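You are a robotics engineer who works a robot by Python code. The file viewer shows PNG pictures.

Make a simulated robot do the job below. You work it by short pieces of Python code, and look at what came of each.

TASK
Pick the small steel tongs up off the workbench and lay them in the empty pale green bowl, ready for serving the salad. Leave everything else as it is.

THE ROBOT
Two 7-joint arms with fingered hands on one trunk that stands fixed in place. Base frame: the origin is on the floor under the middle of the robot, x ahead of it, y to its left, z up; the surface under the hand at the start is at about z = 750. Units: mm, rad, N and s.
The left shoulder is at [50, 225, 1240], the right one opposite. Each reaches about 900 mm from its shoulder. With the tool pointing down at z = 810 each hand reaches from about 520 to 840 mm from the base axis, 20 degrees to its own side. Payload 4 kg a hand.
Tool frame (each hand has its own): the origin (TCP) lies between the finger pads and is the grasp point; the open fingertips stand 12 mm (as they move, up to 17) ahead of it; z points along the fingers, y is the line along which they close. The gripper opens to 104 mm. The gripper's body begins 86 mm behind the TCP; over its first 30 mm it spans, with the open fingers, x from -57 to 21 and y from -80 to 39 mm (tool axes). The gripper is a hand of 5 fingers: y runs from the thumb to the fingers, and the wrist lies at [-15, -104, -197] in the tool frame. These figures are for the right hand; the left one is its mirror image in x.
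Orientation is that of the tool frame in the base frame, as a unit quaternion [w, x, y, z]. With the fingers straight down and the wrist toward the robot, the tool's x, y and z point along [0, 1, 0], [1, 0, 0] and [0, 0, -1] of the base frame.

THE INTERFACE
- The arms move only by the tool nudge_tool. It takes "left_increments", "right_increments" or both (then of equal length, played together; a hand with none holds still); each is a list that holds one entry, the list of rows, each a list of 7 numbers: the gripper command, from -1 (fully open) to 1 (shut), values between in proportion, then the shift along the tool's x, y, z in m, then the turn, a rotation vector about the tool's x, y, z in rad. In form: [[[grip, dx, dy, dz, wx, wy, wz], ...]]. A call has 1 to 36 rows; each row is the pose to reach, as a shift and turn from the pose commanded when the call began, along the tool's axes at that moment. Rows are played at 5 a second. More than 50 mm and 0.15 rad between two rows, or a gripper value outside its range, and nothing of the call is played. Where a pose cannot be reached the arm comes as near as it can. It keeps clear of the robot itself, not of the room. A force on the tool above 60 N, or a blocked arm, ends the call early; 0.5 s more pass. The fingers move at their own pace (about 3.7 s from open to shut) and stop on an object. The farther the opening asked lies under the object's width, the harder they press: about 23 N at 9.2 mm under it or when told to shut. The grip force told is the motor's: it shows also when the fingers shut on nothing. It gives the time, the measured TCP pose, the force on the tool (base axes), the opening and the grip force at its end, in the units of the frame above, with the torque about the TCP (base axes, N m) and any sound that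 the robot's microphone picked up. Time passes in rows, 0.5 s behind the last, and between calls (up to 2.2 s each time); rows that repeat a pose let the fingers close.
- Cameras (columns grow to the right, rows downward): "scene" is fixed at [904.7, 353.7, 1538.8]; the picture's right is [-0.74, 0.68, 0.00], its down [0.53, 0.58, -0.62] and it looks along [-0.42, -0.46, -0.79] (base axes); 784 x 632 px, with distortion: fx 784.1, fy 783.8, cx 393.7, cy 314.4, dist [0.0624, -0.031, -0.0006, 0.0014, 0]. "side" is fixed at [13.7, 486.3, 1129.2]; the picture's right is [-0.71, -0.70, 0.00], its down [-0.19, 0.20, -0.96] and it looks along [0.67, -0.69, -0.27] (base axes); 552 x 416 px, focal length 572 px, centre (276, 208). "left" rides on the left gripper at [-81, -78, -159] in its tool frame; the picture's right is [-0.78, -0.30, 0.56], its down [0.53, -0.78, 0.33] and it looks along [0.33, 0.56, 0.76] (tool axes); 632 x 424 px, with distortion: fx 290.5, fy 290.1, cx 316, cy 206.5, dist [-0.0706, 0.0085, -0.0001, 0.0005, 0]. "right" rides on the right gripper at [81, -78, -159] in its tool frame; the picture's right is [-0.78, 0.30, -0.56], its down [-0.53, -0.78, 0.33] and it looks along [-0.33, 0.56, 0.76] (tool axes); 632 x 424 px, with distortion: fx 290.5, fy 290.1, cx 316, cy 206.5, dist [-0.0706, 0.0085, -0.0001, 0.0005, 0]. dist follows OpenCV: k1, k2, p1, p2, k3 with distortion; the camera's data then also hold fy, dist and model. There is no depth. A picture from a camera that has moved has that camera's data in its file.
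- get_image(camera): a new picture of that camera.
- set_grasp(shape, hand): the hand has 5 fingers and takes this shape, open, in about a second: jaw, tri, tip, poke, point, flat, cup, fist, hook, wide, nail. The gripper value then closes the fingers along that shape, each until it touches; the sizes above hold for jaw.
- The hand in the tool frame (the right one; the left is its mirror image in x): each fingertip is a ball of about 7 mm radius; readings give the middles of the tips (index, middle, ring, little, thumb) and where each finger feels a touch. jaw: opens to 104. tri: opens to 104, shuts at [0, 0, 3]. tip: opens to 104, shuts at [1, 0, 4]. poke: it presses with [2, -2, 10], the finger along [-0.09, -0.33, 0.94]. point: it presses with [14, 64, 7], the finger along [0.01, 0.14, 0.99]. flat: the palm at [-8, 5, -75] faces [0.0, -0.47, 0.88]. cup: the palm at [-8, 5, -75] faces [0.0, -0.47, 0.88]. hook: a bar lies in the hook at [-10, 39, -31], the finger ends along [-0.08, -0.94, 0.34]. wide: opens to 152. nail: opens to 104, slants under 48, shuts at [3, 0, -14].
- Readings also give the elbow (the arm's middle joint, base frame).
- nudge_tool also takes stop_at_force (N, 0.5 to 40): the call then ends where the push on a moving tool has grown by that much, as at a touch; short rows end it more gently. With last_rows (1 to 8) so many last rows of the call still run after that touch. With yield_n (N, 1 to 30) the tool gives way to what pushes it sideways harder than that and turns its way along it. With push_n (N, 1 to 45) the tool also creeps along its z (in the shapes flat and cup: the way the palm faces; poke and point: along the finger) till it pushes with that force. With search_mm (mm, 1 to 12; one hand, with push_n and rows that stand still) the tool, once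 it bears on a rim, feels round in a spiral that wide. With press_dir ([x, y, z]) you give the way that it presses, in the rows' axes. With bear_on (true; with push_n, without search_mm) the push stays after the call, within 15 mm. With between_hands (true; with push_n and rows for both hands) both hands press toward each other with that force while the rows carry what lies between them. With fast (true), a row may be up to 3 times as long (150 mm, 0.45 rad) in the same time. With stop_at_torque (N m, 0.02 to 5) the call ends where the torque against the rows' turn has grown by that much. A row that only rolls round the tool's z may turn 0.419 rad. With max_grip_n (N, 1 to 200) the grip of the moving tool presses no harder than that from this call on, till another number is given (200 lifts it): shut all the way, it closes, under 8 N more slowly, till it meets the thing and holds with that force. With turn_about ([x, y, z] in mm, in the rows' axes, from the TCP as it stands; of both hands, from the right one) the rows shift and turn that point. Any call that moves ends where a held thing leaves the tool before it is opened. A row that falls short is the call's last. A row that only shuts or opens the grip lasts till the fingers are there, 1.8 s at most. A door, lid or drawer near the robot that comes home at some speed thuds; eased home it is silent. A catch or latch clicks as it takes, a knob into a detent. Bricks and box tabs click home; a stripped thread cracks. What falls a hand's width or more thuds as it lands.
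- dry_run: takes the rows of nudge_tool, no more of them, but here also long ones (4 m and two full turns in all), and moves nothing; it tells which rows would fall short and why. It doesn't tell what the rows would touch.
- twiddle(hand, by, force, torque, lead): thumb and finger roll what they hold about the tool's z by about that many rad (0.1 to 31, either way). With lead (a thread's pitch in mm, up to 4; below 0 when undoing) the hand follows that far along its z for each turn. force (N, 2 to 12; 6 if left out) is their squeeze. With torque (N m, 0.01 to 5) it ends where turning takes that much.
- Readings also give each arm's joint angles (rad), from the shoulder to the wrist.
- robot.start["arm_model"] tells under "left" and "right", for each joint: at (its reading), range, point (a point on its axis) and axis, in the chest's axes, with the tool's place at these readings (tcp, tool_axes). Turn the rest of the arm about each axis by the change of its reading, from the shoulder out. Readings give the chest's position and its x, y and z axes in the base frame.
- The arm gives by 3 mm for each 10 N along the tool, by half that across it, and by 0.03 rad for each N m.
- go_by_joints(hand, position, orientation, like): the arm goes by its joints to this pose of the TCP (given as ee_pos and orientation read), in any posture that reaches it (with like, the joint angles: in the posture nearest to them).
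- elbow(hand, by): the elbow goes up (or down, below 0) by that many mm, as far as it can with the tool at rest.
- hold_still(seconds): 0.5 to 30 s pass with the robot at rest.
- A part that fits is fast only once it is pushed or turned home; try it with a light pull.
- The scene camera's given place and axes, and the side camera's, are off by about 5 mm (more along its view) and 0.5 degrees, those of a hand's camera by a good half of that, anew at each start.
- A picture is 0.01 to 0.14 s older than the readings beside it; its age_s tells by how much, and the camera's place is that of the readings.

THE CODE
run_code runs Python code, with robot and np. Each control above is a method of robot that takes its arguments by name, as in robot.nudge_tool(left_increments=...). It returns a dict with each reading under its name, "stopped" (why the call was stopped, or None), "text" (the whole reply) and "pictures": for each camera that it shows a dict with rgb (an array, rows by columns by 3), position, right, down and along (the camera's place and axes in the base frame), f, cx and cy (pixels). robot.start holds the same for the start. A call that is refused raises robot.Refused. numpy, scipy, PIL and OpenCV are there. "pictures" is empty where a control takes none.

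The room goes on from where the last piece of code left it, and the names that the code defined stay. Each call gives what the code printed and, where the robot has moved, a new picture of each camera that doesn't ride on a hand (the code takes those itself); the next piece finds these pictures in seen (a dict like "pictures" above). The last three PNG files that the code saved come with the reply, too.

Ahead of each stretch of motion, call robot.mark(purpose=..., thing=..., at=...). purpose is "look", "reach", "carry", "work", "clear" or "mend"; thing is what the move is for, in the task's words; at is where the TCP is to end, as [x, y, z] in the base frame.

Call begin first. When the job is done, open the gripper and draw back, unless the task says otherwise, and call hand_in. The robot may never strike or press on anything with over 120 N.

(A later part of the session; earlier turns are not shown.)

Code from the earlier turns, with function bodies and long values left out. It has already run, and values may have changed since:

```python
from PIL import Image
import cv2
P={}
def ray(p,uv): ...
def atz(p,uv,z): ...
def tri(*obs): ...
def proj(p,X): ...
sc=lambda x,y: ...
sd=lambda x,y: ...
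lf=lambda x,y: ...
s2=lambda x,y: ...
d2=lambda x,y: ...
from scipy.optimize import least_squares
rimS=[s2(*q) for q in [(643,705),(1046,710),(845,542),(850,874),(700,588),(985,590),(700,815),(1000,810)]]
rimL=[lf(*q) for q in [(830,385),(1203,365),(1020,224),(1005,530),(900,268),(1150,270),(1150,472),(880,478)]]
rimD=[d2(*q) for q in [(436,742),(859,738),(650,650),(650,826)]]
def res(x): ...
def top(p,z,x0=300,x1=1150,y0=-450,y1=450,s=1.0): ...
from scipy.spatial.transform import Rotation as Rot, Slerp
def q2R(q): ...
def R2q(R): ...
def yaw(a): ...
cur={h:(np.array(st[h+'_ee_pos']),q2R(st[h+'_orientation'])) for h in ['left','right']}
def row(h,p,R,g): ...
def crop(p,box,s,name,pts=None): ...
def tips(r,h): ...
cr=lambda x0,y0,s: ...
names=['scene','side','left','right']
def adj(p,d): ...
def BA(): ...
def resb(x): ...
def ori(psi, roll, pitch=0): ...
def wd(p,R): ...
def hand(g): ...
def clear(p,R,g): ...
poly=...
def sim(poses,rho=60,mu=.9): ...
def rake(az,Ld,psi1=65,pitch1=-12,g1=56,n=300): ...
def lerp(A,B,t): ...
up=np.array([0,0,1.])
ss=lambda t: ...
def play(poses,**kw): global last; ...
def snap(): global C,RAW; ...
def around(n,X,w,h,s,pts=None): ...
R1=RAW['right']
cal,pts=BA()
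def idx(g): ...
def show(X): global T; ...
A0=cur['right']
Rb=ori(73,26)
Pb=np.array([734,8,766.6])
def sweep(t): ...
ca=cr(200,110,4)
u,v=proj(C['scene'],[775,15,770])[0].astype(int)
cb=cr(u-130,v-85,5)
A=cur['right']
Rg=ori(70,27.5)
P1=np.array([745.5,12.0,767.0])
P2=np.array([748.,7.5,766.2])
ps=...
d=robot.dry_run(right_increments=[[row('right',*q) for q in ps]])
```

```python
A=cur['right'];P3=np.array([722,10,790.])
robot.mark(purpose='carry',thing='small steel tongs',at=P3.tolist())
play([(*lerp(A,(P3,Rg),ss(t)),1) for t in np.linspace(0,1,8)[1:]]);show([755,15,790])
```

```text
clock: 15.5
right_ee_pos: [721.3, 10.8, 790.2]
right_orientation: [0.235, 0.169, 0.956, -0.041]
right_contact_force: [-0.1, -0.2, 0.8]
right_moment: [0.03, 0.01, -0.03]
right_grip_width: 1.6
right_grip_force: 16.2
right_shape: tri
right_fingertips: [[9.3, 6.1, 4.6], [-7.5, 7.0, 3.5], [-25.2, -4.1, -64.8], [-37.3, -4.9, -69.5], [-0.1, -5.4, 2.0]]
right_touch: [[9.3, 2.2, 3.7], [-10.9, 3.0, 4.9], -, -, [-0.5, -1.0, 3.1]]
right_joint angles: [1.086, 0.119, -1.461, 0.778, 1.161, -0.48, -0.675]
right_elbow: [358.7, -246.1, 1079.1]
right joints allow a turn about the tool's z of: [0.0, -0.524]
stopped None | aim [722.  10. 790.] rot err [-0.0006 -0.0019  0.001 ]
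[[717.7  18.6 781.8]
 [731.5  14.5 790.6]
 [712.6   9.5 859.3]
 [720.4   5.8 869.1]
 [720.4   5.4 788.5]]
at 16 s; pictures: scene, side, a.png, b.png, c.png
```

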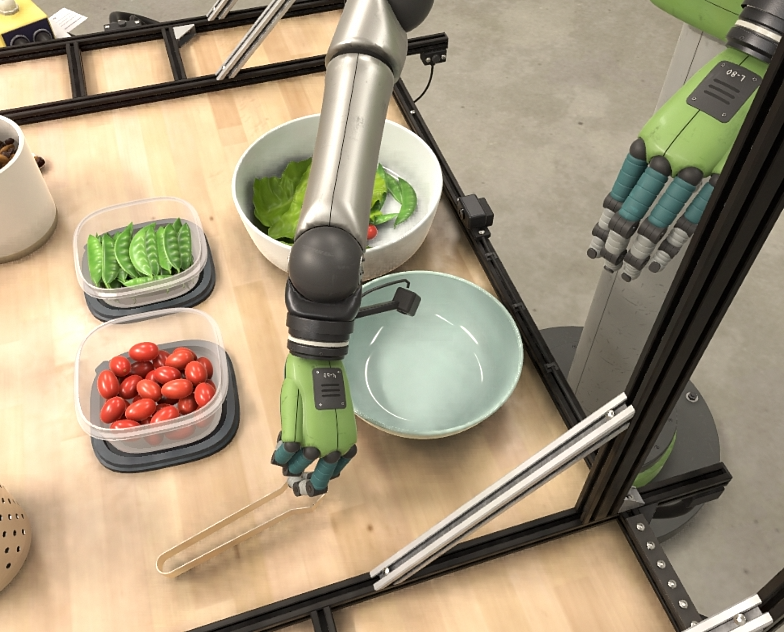

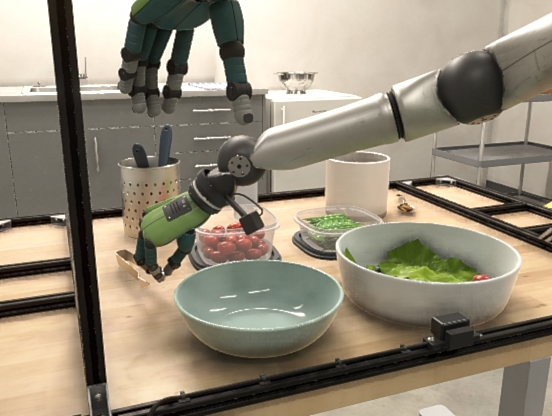

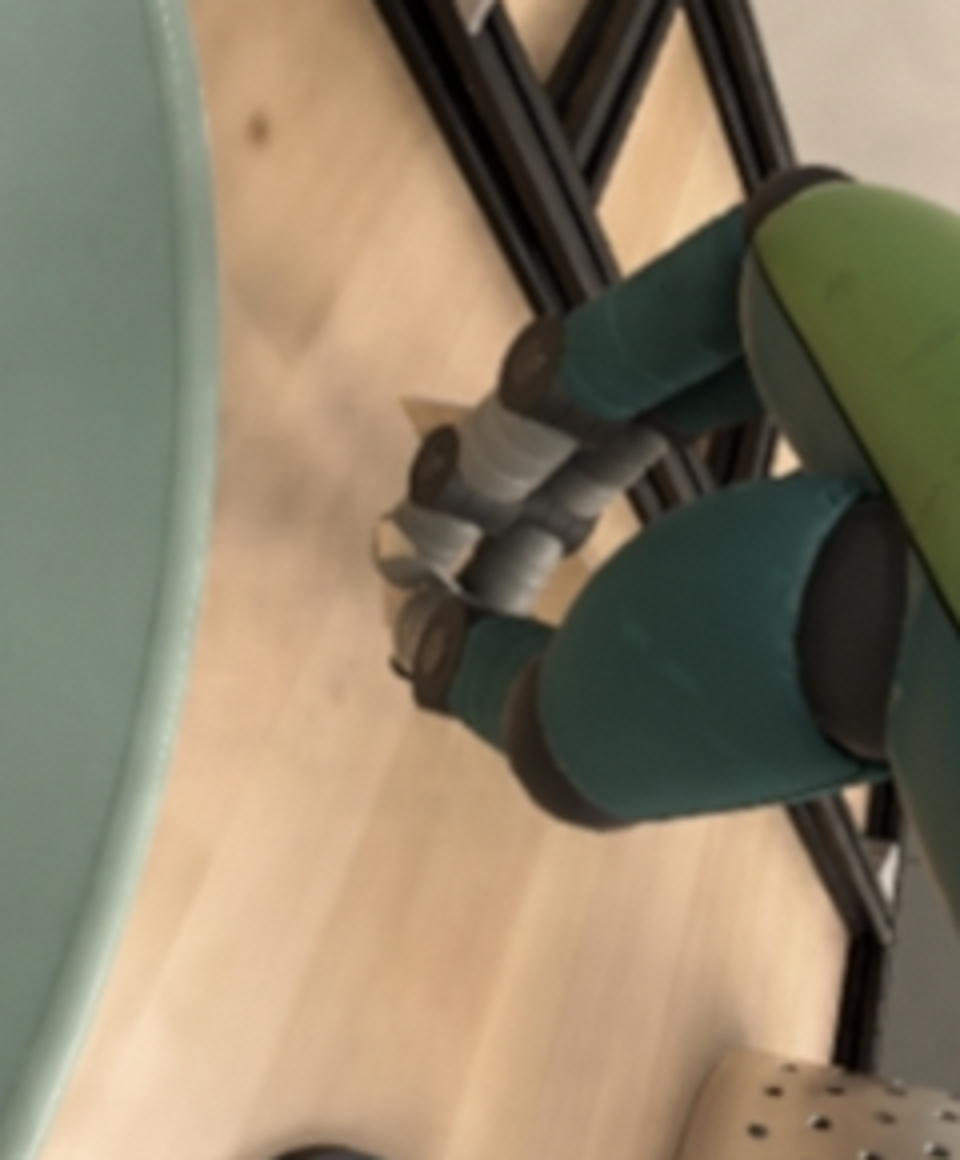

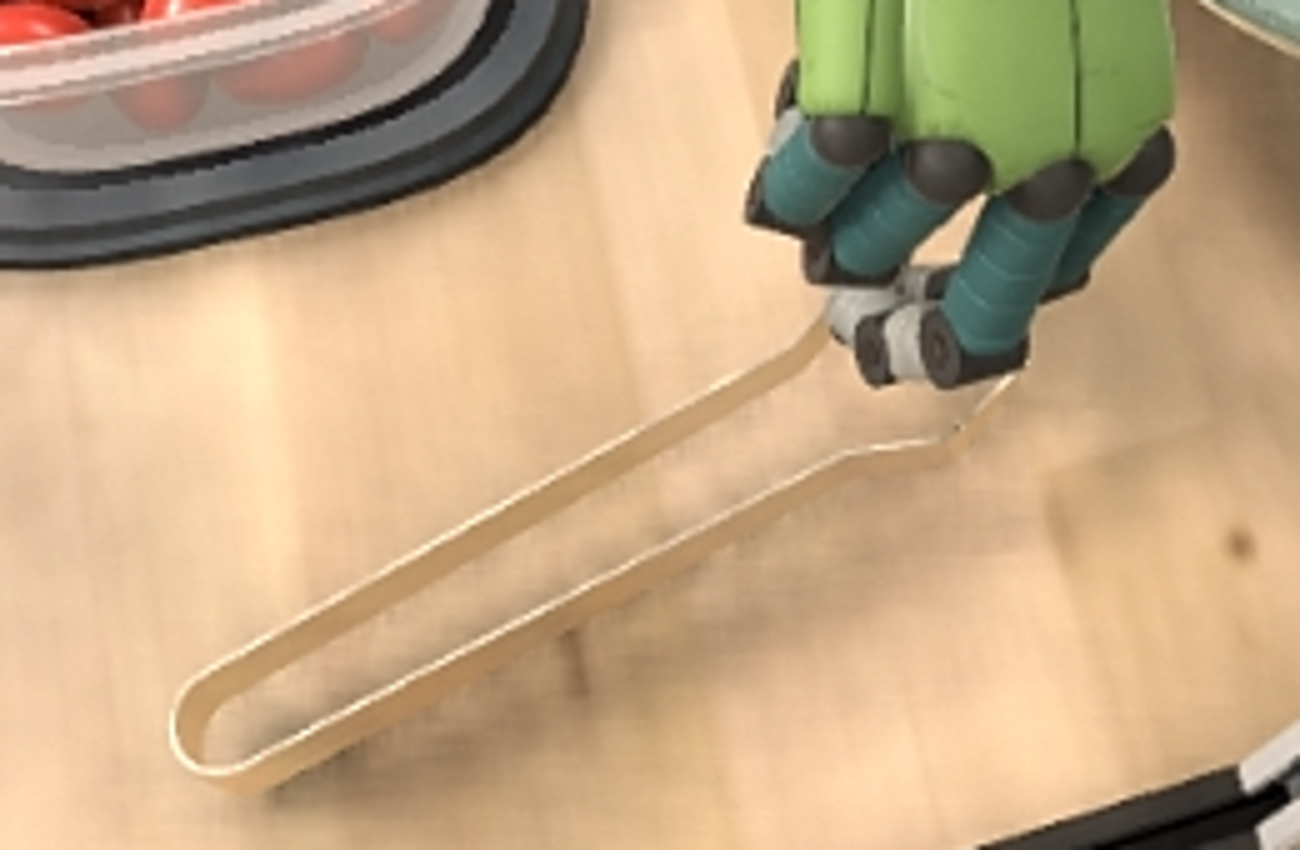

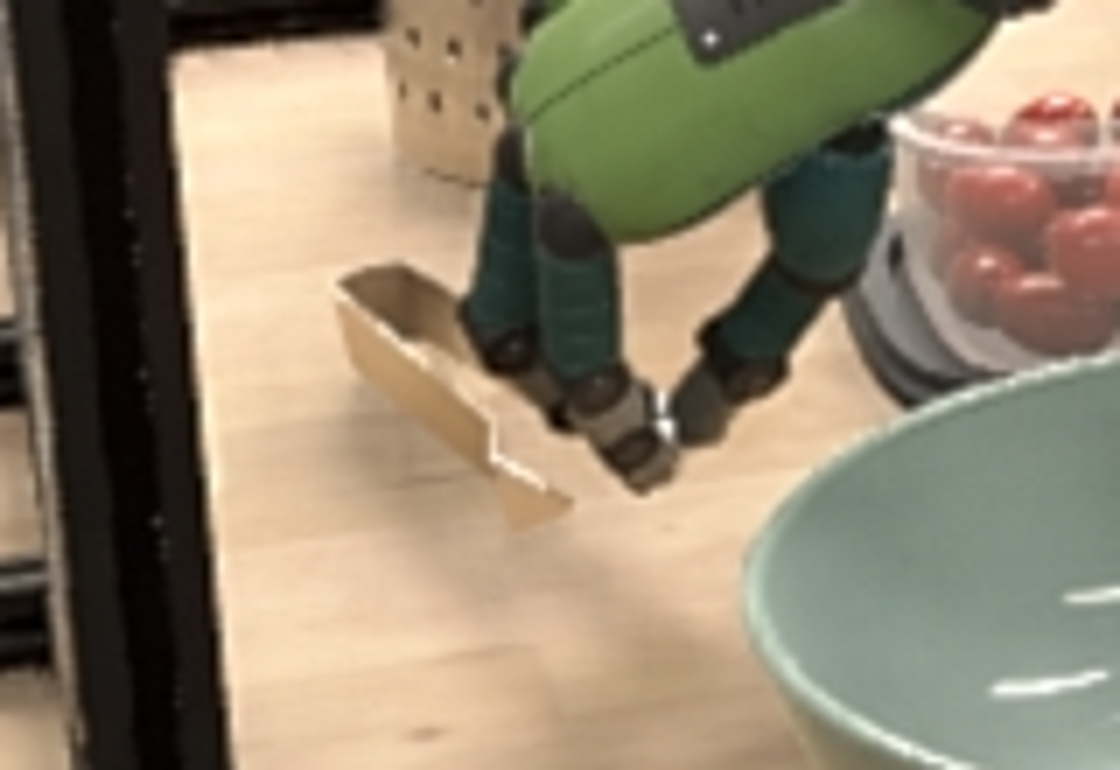

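```python
def cmaps(X):
    u,v=proj(C['scene'],np.array(X)+[25,-10,0])[0].astype(int);cb=cr(u-130,v-85,5)
    u,v=proj(C['side'],X)[0].astype(int);cc=cr(u-80,v-55,7);return cb,cc
cb,cc=cmaps([755,15,790])
for k,a,b in [('bend',(180,755),(368,266)),('okink',(950,438),(492,455)),('ok0',(843,454),(489,415)),('otip',(1030,365),(574,503))]:
    print(k,tri((C['scene'],cb(*a)),(C['side'],cc(*b))))
Image.fromarray(around('left',[780,15,780],160,160,6)).save('a.png')
Image.fromarray(C['right']['rgb']).resize((1264,848),Image.LANCZOS).save('b.png')
```

```text
bend (array([884.2,  -8.6, 781.4]), [1.9, 1.9])
okink (array([736.7,  46.6, 789.9]), [0.1, 0.1])
ok0 (array([755.1,  35.4, 791. ]), [0.3, 0.3])
otip (array([713. ,  42.3, 784. ]), [0.4, 0.4])
at 16 s; pictures: a.png, b.png
```

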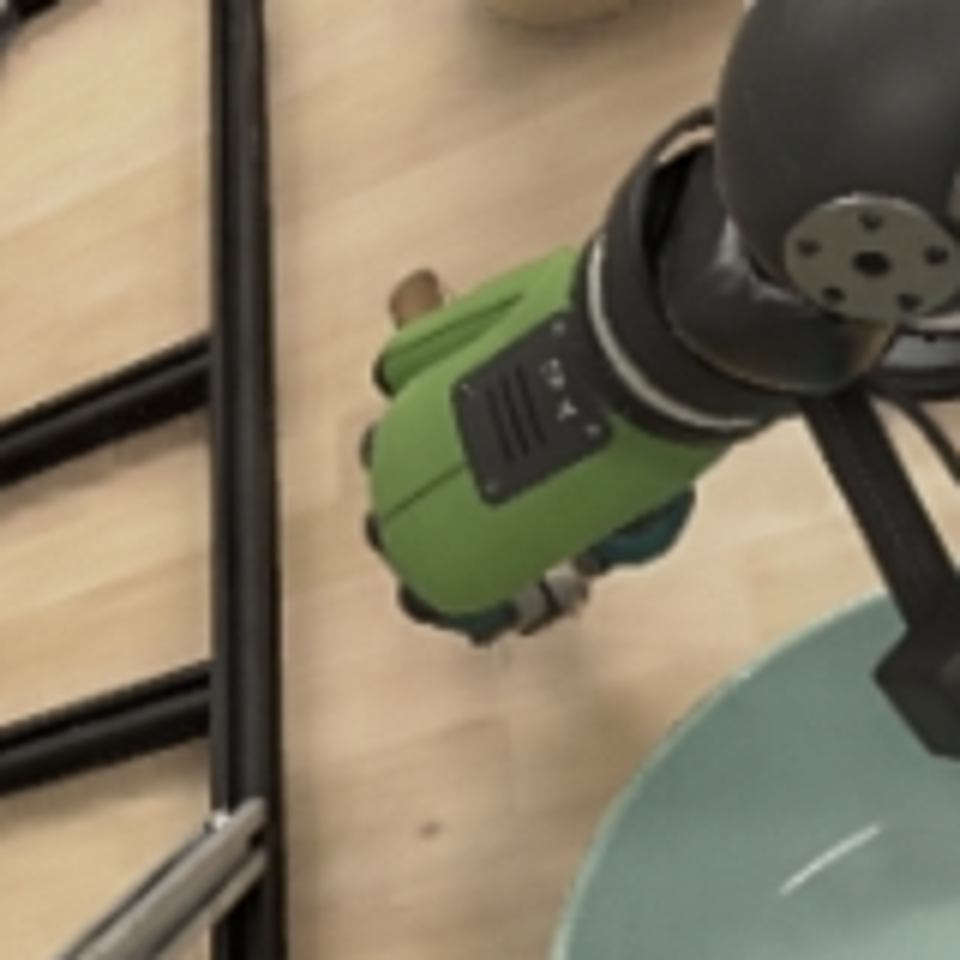

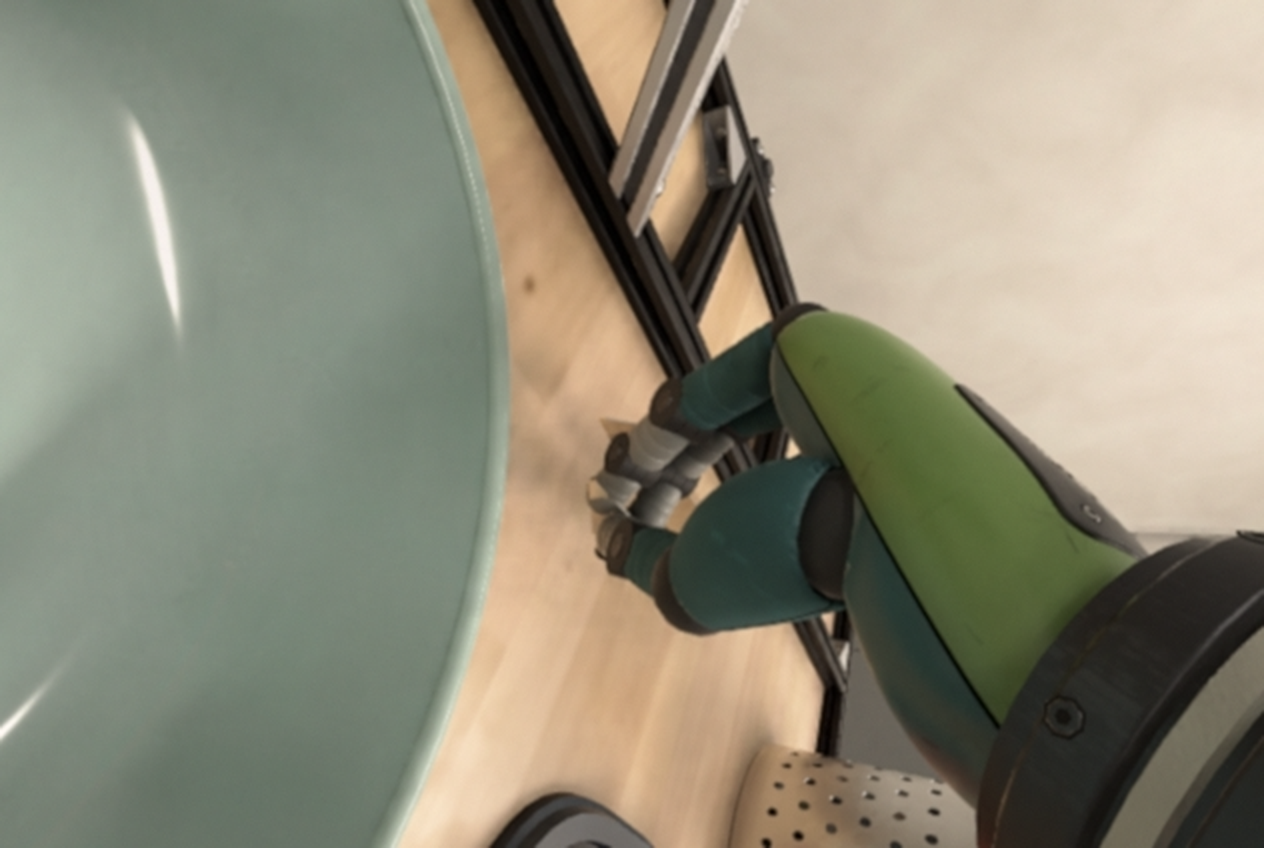

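```python
a=around('side',[800,10,780],70,60,10);a2=around('scene',[865,-5,775],70,60,10)
snap()
b=around('side',[800,10,780],70,60,10);b2_=around('scene',[865,-5,775],70,60,10)
Image.fromarray(np.vstack([np.hstack([a,b]),np.hstack([a2,b2_])])).save('a.png')
```

```text
at 16 s; pictures: a.png
```

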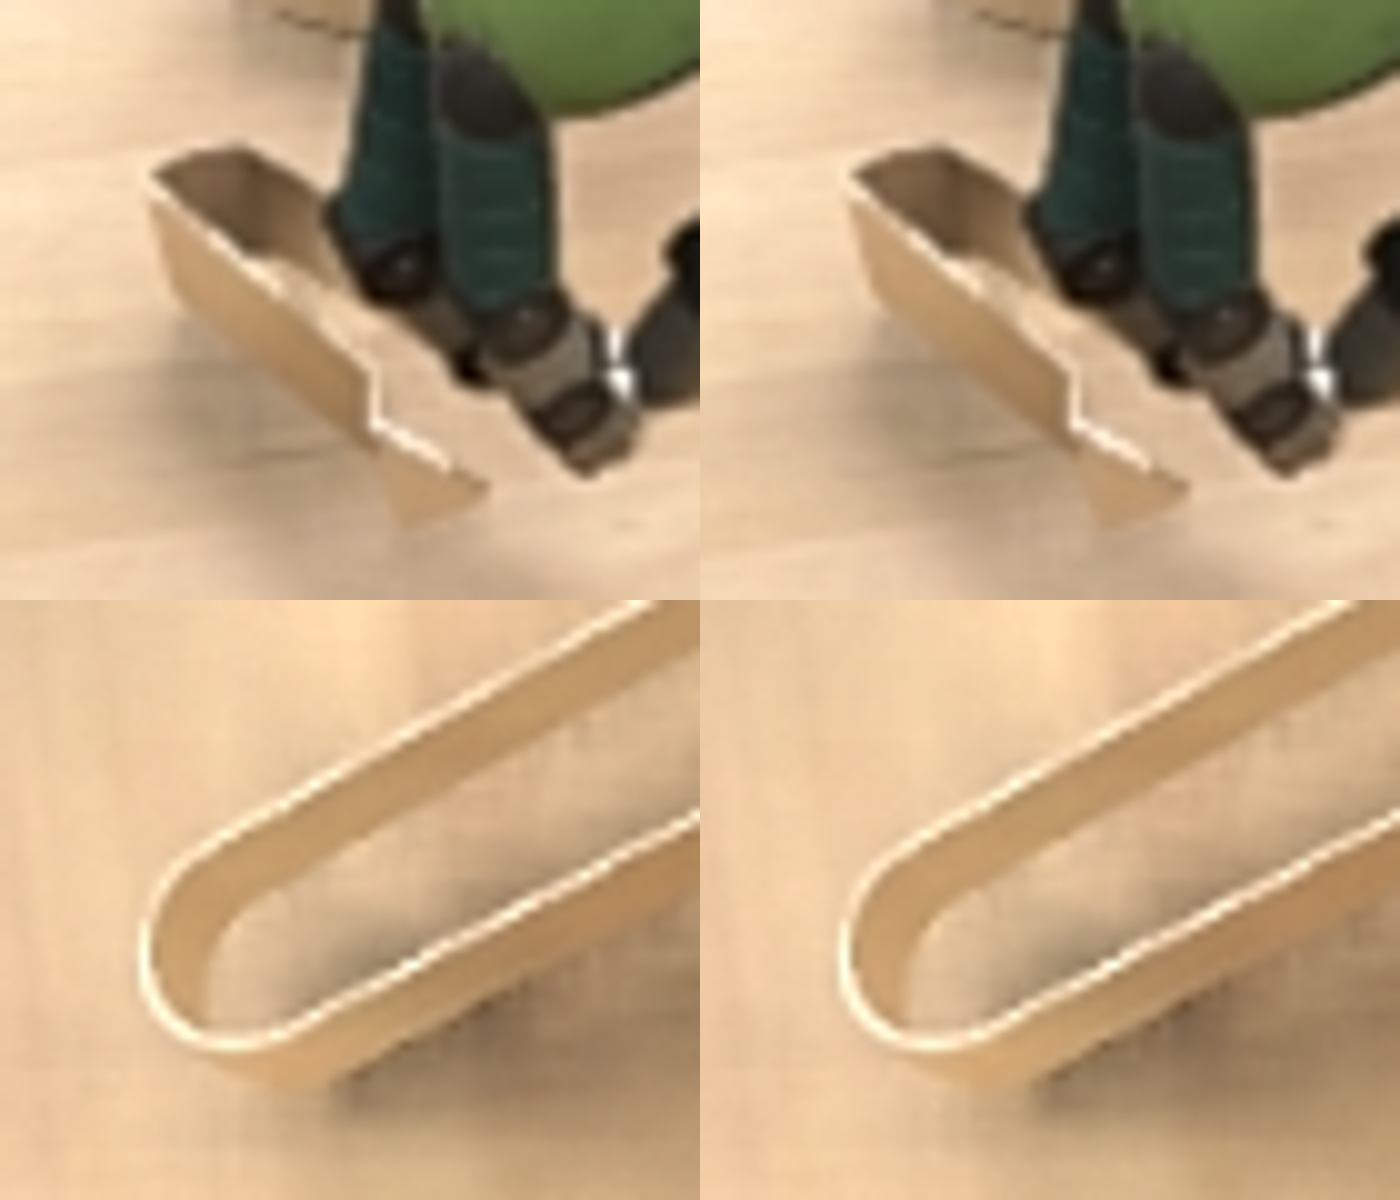

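```python
A=cur['right'];P4=np.array([698,12,818.])
robot.mark(purpose='carry',thing='small steel tongs',at=P4.tolist())
play([(*lerp(A,(P4,Rg),ss(t)),1) for t in np.linspace(0,1,8)[1:]]);show([731,17,818])
old=np.array([[884.2,-8.6,781.4],[736.7,46.6,789.9],[755.1,35.4,791.],[713,42.3,784]])+(P4-P3)
Image.fromarray(around('scene',np.array([731,17,818])+[25,-10,0],260,170,5,old)).save('b.png')
Image.fromarray(around('side',[731,17,818],160,110,7,old)).save('c.png')
```

```text
clock: 17.4
right_ee_pos: [698.9, 12.6, 819.2]
right_orientation: [0.234, 0.168, 0.957, -0.041]
right_contact_force: [0.7, 0.8, -0.3]
right_moment: [-0.02, 0.02, 0.01]
right_grip_width: 1.6
right_grip_force: 16.2
right_shape: tri
right_fingertips: [[9.3, 6.1, 4.6], [-7.5, 7.0, 3.5], [-25.2, -4.1, -64.8], [-37.3, -4.9, -69.5], [-0.1, -5.4, 2.0]]
right_touch: [[9.1, 2.2, 2.3], [-11.3, 3.5, 4.8], -, -, [-0.9, -1.2, 3.2]]
right_joint angles: [1.1, 0.22, -1.466, 1.023, 0.97, -0.562, -0.431]
right_elbow: [357.7, -282.5, 1087.0]
right joints allow a turn about the tool's z of: [1.92, -0.873]
stopped None | aim [698.  12. 818.] rot err [-0.0008  0.0004 -0.0013]
[[695.2  20.4 810.8]
 [709.1  16.4 819.6]
 [690.4  11.3 888.3]
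 [698.2   7.6 898.1]
 [698.    7.2 817.5]]
at 17 s; pictures: scene, side, a.png, b.png, c.png
```

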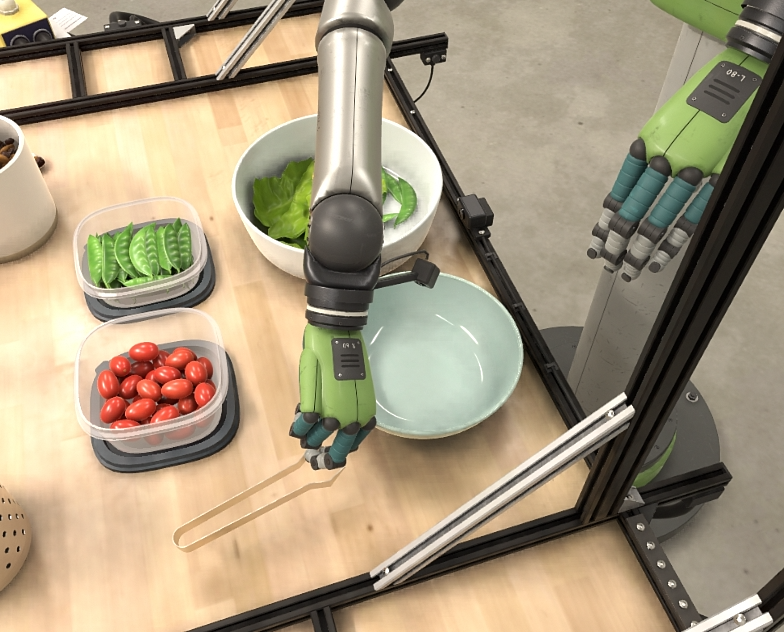

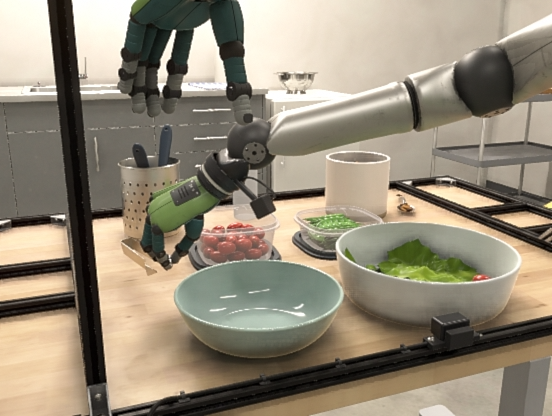

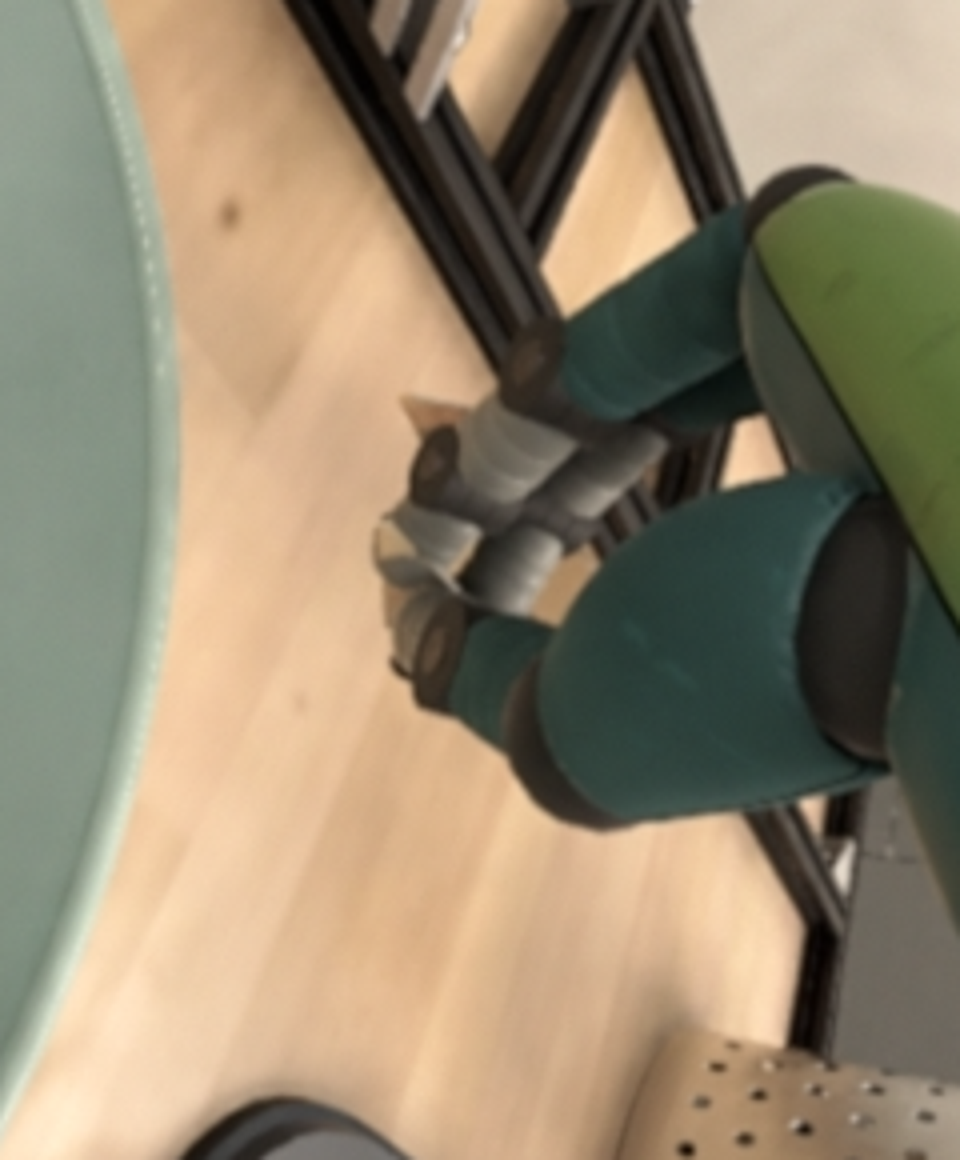

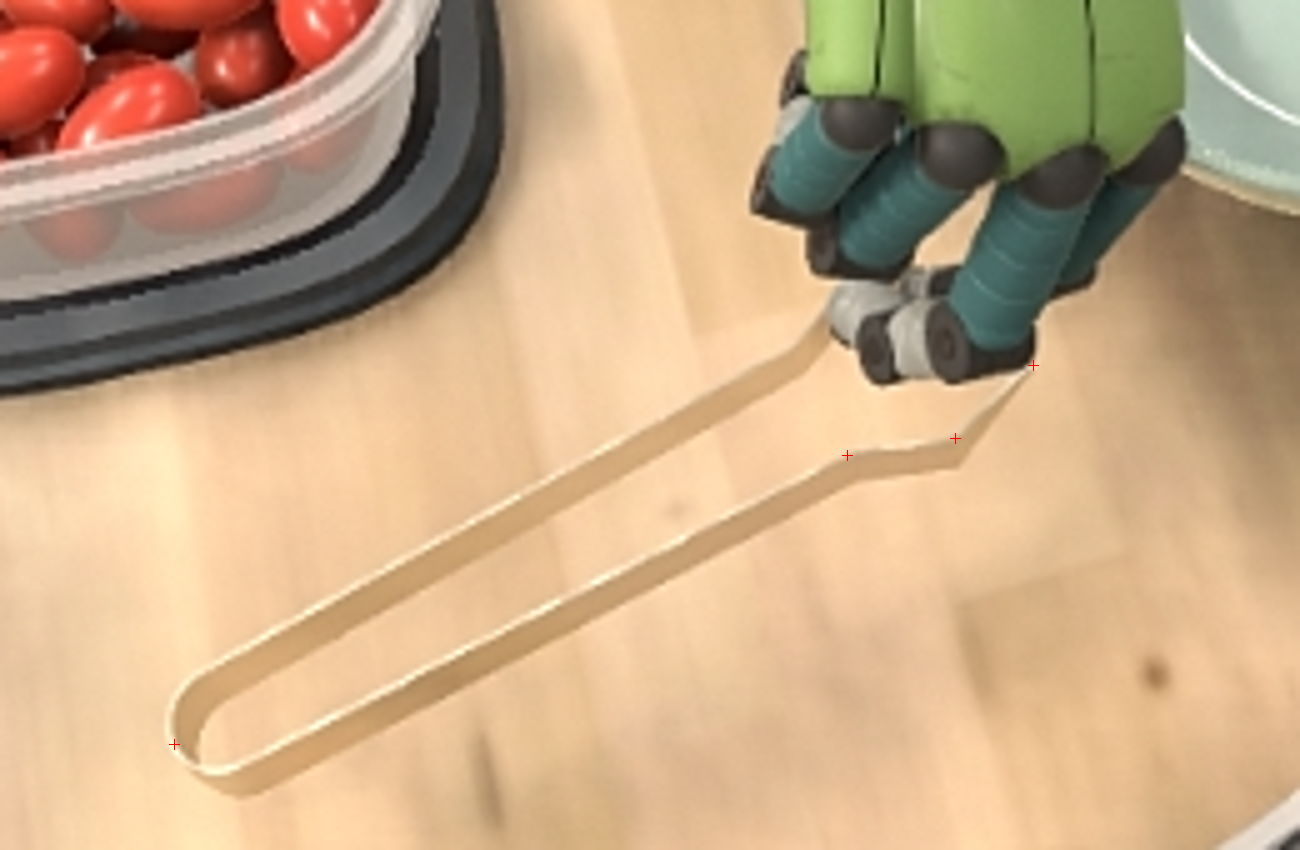

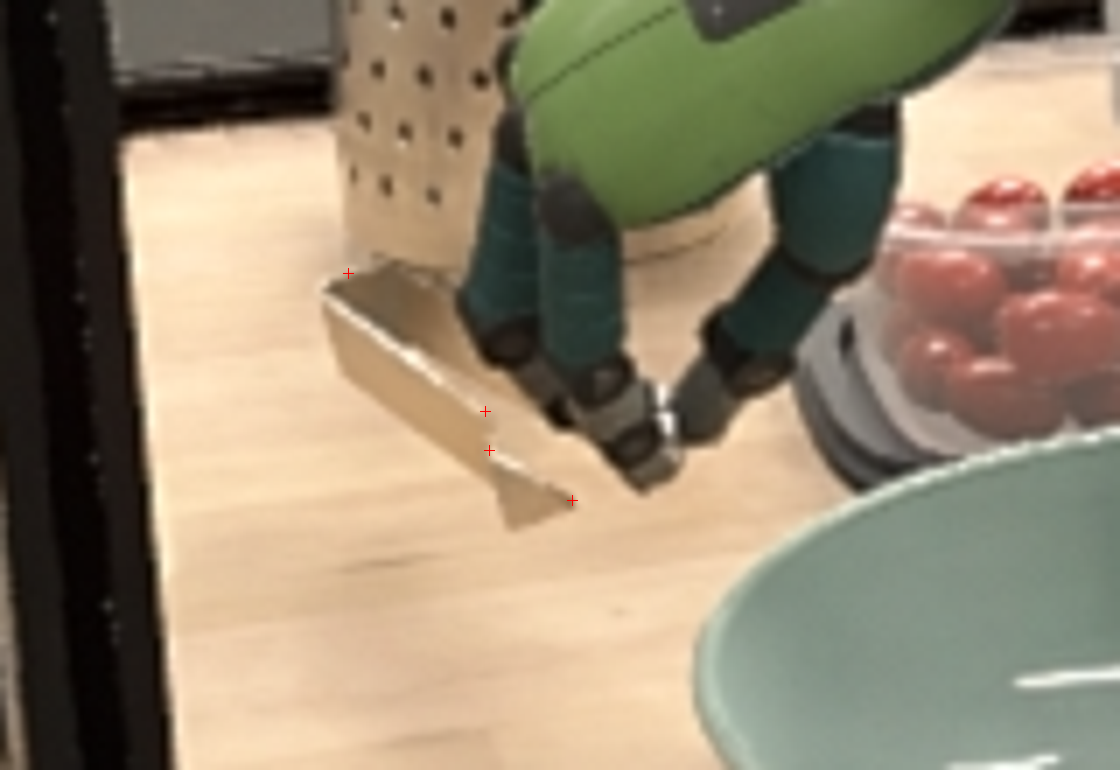

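```python
S_,D_,L_,R_=[adj(P[n],cal[n]) for n in names];R1_=adj(R1,cal['right'])
rimR=[lf(*q) for q in [(160,0),(250,150),(318,300),(356,450),(364,600),(352,750),(335,846)]]
rimR0=[lf(*q) for q in [(0,212),(130,262),(221,400),(160,520),(0,625)]]
def resb(x):
    r=[]
    for p,pp in [(S_,rimS),(L_,rimL),(D_,rimD[:3]),(R1_,rimR),(R_,rimR0)]:
        for q in pp: r.append(np.linalg.norm(atz(p,q,x[2])[:2]-x[:2])-x[3])
    return r
f=least_squares(resb,[550,0,820,120],loss='soft_l1');print('bowl',f.x.round(1),np.round(f.fun,1));BC=f.x[:2]
box=(160,245,360,375);s=7;im=crop(D_,box,s,None)
an=np.linspace(0,2*np.pi,200)
for r_,z_ in [(60,752),(78,760),(92,773),(103,788),(110,802),(113,813)]:
    uv=proj(D_,np.stack([BC[0]+r_*np.cos(an),BC[1]+r_*np.sin(an),0*an+z_],1))
    cv2.polylines(im,[((uv+.5-box[:2])*s).astype(np.int32)],True,(255,0,0),1)
Image.fromarray(im).save('a.png')
crop(D_,box,s,'b.png');
```

```text
bowl [529.  -11.  814.1 113.5] [ 0.3  0.3  0.3  2.8  0.7  1.  -0.6 -0.9 -0.7 -0.7 -1.6  1.  -5.5 -4.  -2.2 -4.1 -0.7  0.7 -0.9 -0.2  0.3  1.2  1.6  1.3  1.8  2.5 -0.3 -2.7  1.4 -3.5  2.2]
at 17 s; pictures: a.png, b.png
```

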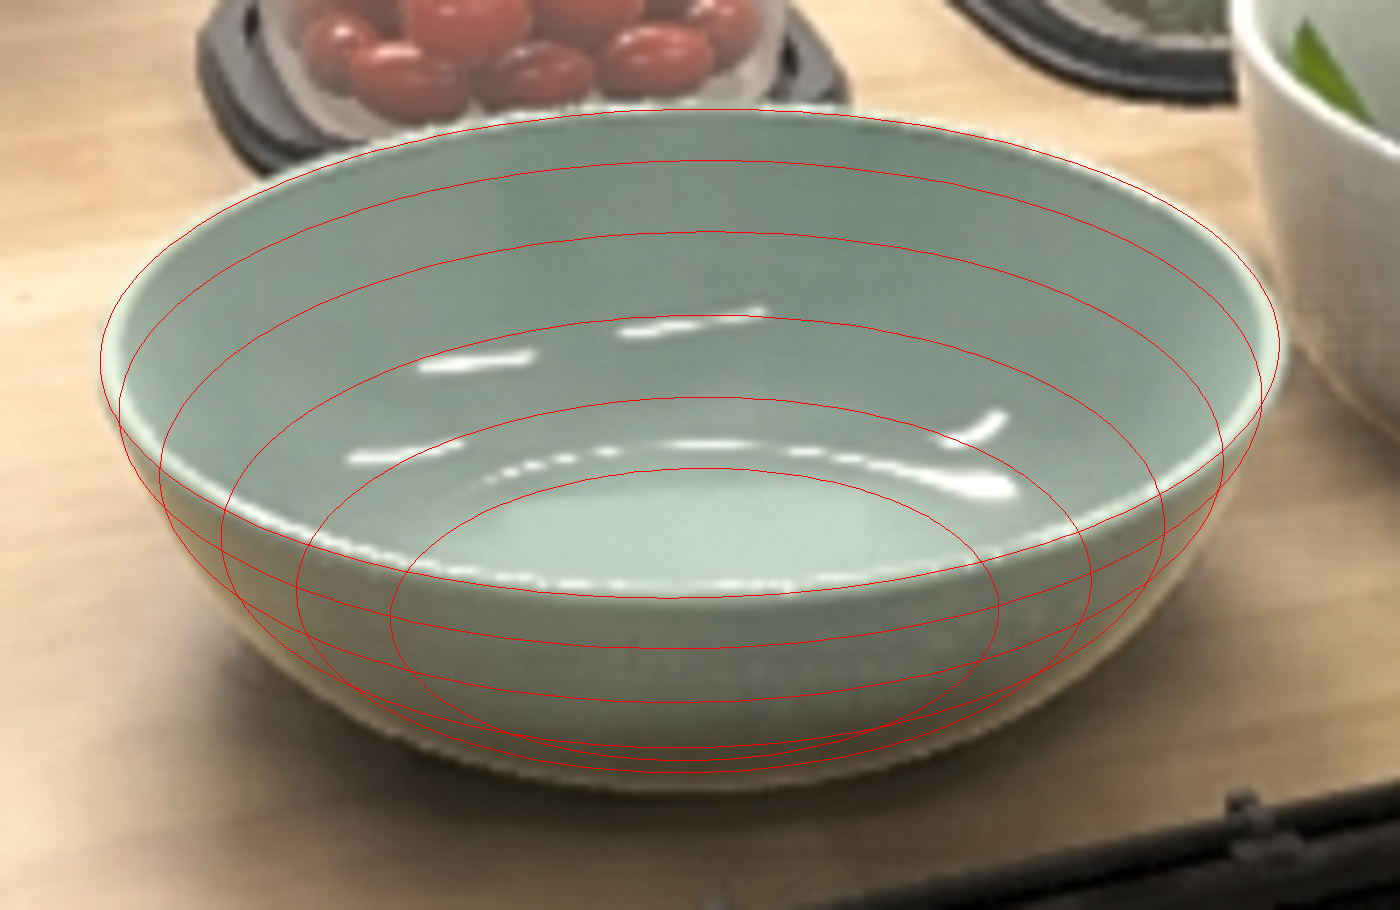

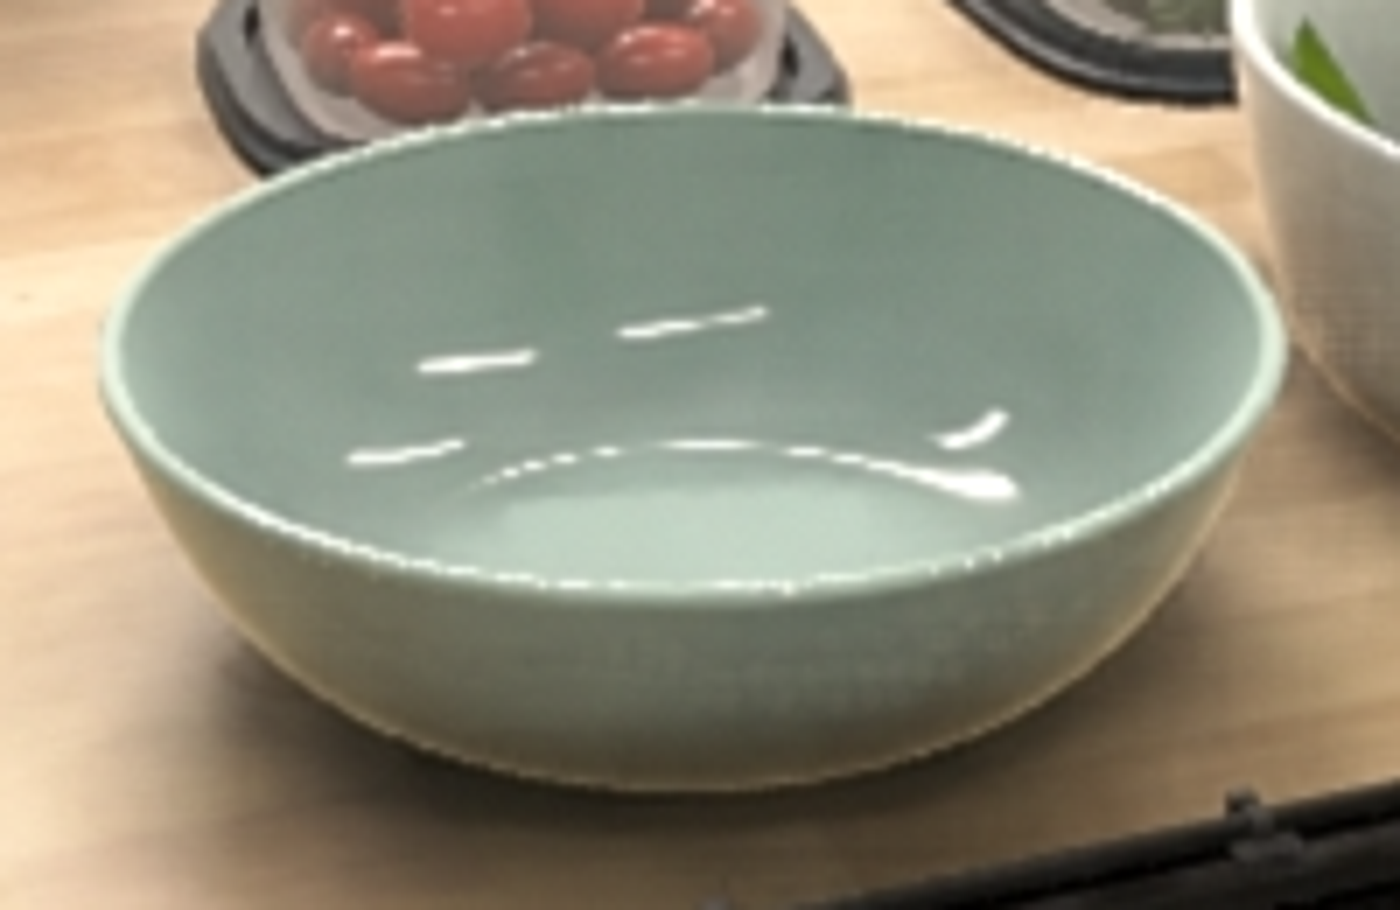

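```python
cb,cc=cmaps([731,17,818])
for k,a,b in [('PIP',(538,357),(607,382)),('DIP',(433,462),(640,441)),('IP',(436,645),(765,372))]:
    X,e=tri((C['right'],ca(*a)),(C['side'],cc(*b)));print(k,(Rg.T@(X-P4)).round(1),e)
M={'otip':(-92.3,11.2,0),'itip':(-92.3,-11.2,0),'okink':(-71,19.7,9.6),'okinkb':(-71,19.7,-9.6),'ok0':(-52.5,12.3,9.6),'ik0':(-52.5,-12.3,9.6),'ikink':(-71,-19.7,9.6),'bend':(85,0,10.5),'ob':(75,10.5,10.5)}
ob=[('scene',cb(1033,368),'otip'),('scene',cb(955,440),'okink'),('scene',cb(958,468),'okinkb'),('scene',cb(847,457),'ok0'),('scene',cb(790,347),'ik0'),('scene',cb(173,742),'bend'),
('side',cc(574,504),'otip'),('side',cc(490,456),'okink'),('side',cc(510,531),'okinkb'),('side',cc(322,293),'ob'),('right',ca(401,394),'otip'),('right',ca(376,520),'itip'),('right',ca(457,594),'ikink')]
f=least_squares(lambda x:np.concatenate([proj(C[n],x[:3]+Rot.from_rotvec(x[3:]).apply(M[k]))[0]-uv for n,uv,k in ob]),[780,15,805,0,0,-.2],x_scale='jac')
Rt=Rot.from_rotvec(f.x[3:]);print(f.x[:3].round(1),Rt.as_euler('ZYX',degrees=True).round(1),np.abs(f.fun).max())
TP=np.array([[a,b,z*(0 if a<-90 else 10)] for a,b in poly for z in(-1,1)])
TH=(f.x[:3]+Rt.apply(TP)-P4)@Rg;RtH=Rg.T@Rt.as_matrix()
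pin=np.array([[0,755.5],[55,755.5],[66,757],[79.5,763],[92,775.5],[101,790],[107,803],[110,814],[114,813]])
prof=np.vstack([np.linspace(a,b,25) for a,b in zip(pin[:-1],pin[1:])])
def gap(p,R):
    X=p+TH@R.T;return X[:,2]-np.interp(np.linalg.norm(X[:,:2]-BC,axis=1),*pin.T)
from scipy.optimize import minimize
for rl,pt in [(32,8),(27.5,8),(24,8),(20,8),(27.5,0),(24,0)]:
    R=ori(55,rl,pt);o=minimize(lambda x:-gap(np.array([*x,0]),R).min(),BC-(TH@R.T).mean(0)[:2],method='Nelder-Mead')
    p=np.array([*o.x,o.fun]);print(rl,pt,p.round(1),Rot.from_matrix(R@RtH).as_euler('ZYX',degrees=True).round(1),clear(p,R,0),clear(p,R,18))
```

```text
PIP [ 17.7  22.1 -38.2] [1.6, 1.6]
DIP [ 16.1  12.7 -15.2] [0.7, 0.7]
IP [  8.9 -16.1 -22.2] [0.5, 0.5]
[776.5  12.2 804.6] [-14.    4.5  -5.2] 5.848343147437333
32 8 [453.4  10.7 782. ] [-29.1  -0.8   2.2] (np.float64(-12.5), array([  0., -24., -42.])) (np.float64(-12.5), array([  0., -27., -42.]))
27.5 8 [449.6  12.9 788.4] [-28.4   3.6   2.7] (np.float64(-9.8), array([  0., -22., -35.])) (np.float64(-10.7), array([  0., -26., -35.]))
24 8 [445.7  14.1 794.9] [-27.9   7.1   3.1] (np.float64(-7.5), array([  0., -21., -29.])) (np.float64(-9.3), array([  0., -24., -22.]))
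20 8 [442.2  15.7 802.6] [-27.3  11.    3.7] (np.float64(-4.6), array([  0., -19., -22.])) (np.float64(-7.5), array([  0., -23., -17.]))
27.5 0 [446.    8.  792.8] [-29.    4.5  -5.2] (np.float64(-6.6), array([  0., -21., -29.])) (np.float64(-8.1), array([  0., -24., -22.]))
24 0 [442.6  10.1 799.6] [-29.    8.   -4.9] (np.float64(-4.6), array([  0., -19., -22.])) (np.float64(-6.7), array([  0., -23., -17.]))
at 17 s; pictures: none, as the robot has not moved
```

```python
print(f.fun.reshape(-1,2).round(1).tolist())
f=least_squares(lambda x:np.concatenate([proj(C[n],x[:3]+Rot.from_rotvec(x[3:]).apply(M[k]))[0]-uv for n,uv,k in ob if not(n=='right' and k=='ikink')]),f.x,x_scale='jac',loss='soft_l1',f_scale=.6)
Rt=Rot.from_rotvec(f.x[3:]);print(f.x[:3].round(1),Rt.as_euler('ZYX',degrees=True).round(1),f.fun.reshape(-1,2).round(1).tolist())
TH=(f.x[:3]+Rt.apply(TP)-P4)@Rg;RtH=Rg.T@Rt.as_matrix();CH=Rg.T@(f.x[:3]-P4)
def hand(g):
    h=g/2;out=[]
    ch=[[(8.7,6.3+h,4,7.5),(8.5,12.7+.8*h,-15,10),(9,22+.5*h,-38,11),(12,26,-75,13)],
        [(-7.5,6.5+h,3.5,7.5),(-8,19+.8*h,-9,10),(-8,38+.5*h,-28,11),(-8,30,-75,13)],
        [(0,-5.5-h,2,8.5),(0,-16-.8*h,-22,11),(0,-21-.6*h,-37,9.5),(0,-25-.5*h,-51,12),(0,-28-.3*h,-68,14.5),(0,-36,-100,20),(-15,-104,-197,42)],
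        [(-15,-104,-197,20),(81,-78,-159,25)]]
    for c in ch:
        c=np.array(c,float)
        for a,b in zip(c[:-1],c[1:]): out+=list(np.linspace(a,b,6))
    return np.array(out)
best=[]
for rl in (18,21,24,27,30):
  for pt in (-8,-4,0,4):
    R=ori(55,rl,pt);b=None
    for x in np.arange(450,478,2.):
      for y in np.arange(-2,24,2.):
        z=-gap(np.array([x,y,0]),R).min();p=np.array([x,y,z])
        cz=(p+R@CH)[2]
        if b is not None and cz>b[0]: continue
        if clear(p,R,14)[0]>=3.5:
            g=gap(p,R);b=(cz,rl,pt,p,g[TP[:,0]<0].min(),g[TP[:,0]>0].min())
    if b: best.append(b)
for b in sorted(best,key=lambda b:b[0])[:10]: print(round(b[0],1),b[1],b[2],b[3].round(1),round(b[4],1),round(b[5],1))
```

```text
[[0.2, 1.1], [-0.2, 0.4], [0.9, 1.2], [1.4, -0.5], [2.4, 0.9], [0.4, -0.3], [-1.2, 0.2], [-0.6, -0.8], [-1.2, 0.4], [0.3, 0.4], [-0.7, 0.2], [-1.4, -1.6], [3.0, 5.8]]
[776.6  11.7 805.6] [-13.7   4.4  -8. ] [[-0.4, 0.2], [-0.5, 0.1], [0.2, 0.1], [1.1, -0.9], [1.8, 0.2], [0.0, -0.1], [-0.6, -0.2], [-0.3, -0.9], [-0.3, 0.2], [-0.0, 0.2], [-0.6, 1.6], [0.3, -0.0]]
784.1 24 -4 [450.   14.  802.9] 9.4 0.0
784.2 24 0 [454.   20.  801.2] 8.5 0.0
784.4 27 -8 [452.   10.  801.1] 11.6 0.0
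784.5 24 -8 [450.  14. 805.] 9.6 0.0
784.6 27 0 [456.   16.  797.7] 11.2 0.0
784.7 27 -4 [456.   16.  799.7] 11.3 0.0
785.0 24 4 [456.  22. 800.] 9.5 0.0
785.1 30 0 [458.   12.  794.3] 12.9 0.0
785.3 30 -8 [454.    6.  798.2] 13.3 0.0
785.4 30 -4 [458.   12.  796.4] 13.2 0.0
at 17 s; pictures: none, as the robot has not moved
```

```python
from scipy.interpolate import PchipInterpolator
Rz=Rot.from_euler('z',5,degrees=True).as_matrix();B3=np.array([*BC,0])
rot5=lambda p:B3+Rz@(np.array(p,float)-B3)
Rf=ori(60,21);Pf=rot5([457,19,793]);print(Pf,clear(Pf,Rf,0),clear(Pf,Rf,14),gap(Pf,Rf).round()[[0,2,10,18,20]])
Rh=ori(60,24);Ph=rot5([456,19,822])
W=np.array([P4,[672,12,848],[620,12,866],[540,12,868],[482,12.5,863],[Ph[0]+7,Ph[1],846],Ph])
sl=np.r_[0,np.cumsum(np.linalg.norm(np.diff(W,axis=0),axis=1))];sp=PchipInterpolator(sl/sl[-1],W)
ps=[(sp(ss(t)),ori(70-10*ss(t),27.5-3.5*ss(t)**4),1) for t in np.linspace(0,1,25)[1:]]
def tclear(p,R):
    X=p+TH@R.T;X=np.vstack([np.linspace(a,b,15) for a,b in zip(X[0:-2:2],X[2::2])])
    rz=np.stack([np.linalg.norm(X[:,:2]-BC,axis=1),X[:,2]],1);return np.linalg.norm(rz[:,None]-prof[None],axis=2).min()
tc=[round(tclear(p,R)) for p,R,g in ps];hc=[round(clear(p,R,0)[0]) for p,R,g in ps];print(tc,hc)
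d=robot.dry_run(right_increments=[[row('right',*q) for q in ps]+[row('right',Pf,Rf,1)]]);print(d['text'])
if 'every row is in reach' in d['text'] and min(tc)>10 and min(hc)>8:
    robot.mark(purpose='carry',thing='small steel tongs',at=Pf.round().tolist())
    play(ps);show([490,0,815])
```

```text
[454.66047979  12.60886773 793.        ] (np.float64(4.4), array([  9.,  20., -33.])) (np.float64(4.2), array([  9.,  24., -33.])) [ 13.  17. -17.  10.   6.]
[44, 43, 40, 38, 37, 37, 35, 35, 35, 33, 32, 31, 29, 28, 25, 21, 17, 14, 18, 20, 19, 16, 14, 13] [36, 37, 37, 38, 34, 32, 31, 33, 38, 46, 56, 67, 77, 83, 81, 73, 63, 52, 39, 30, 24, 19, 16, 16]
every row is in reach
right fingertips at the last pose, as now bent (base frame): [[451.0, 21.0, 786.0], [465.0, 15.0, 793.0], [452.0, 9.0, 863.0], [460.0, 4.0, 871.0], [452.0, 7.0, 791.0]]
clock: 22.6
right_ee_pos: [455.1, 13.8, 821.5]
right_orientation: [0.203, 0.251, 0.945, -0.052]
right_contact_force: [0.1, -1.4, -1.6]
right_moment: [-0.04, 0.03, -0.03]
right_grip_width: 1.6
right_grip_force: 16.3
right_shape: tri
right_fingertips: [[9.3, 6.1, 4.6], [-7.5, 7.0, 3.5], [-25.2, -4.1, -64.8], [-37.3, -4.9, -69.5], [-0.1, -5.4, 2.0]]
right_touch: [[8.9, 2.0, 1.6], [-11.3, 2.7, 4.4], -, -, [0.7, -0.7, 3.0]]
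right_joint angles: [0.813, 0.482, -1.473, 1.95, 0.225, -1.115, 0.393]
right_elbow: [283.9, -369.1, 1022.4]
right joints allow a turn about the tool's z of: [1.92, -3.84]
stopped None | aim [453.7  12.5 822. ] rot err [-0.0054 -0.0033 -0.0032]
[[452.4  22.4 813.5]
 [465.8  15.8 821.4]
 [449.8  11.8 890.9]
 [457.3   6.5 900.2]
 [453.2   8.7 819.7]]
at 23 s; pictures: scene, side, a.png, b.png, c.png
```

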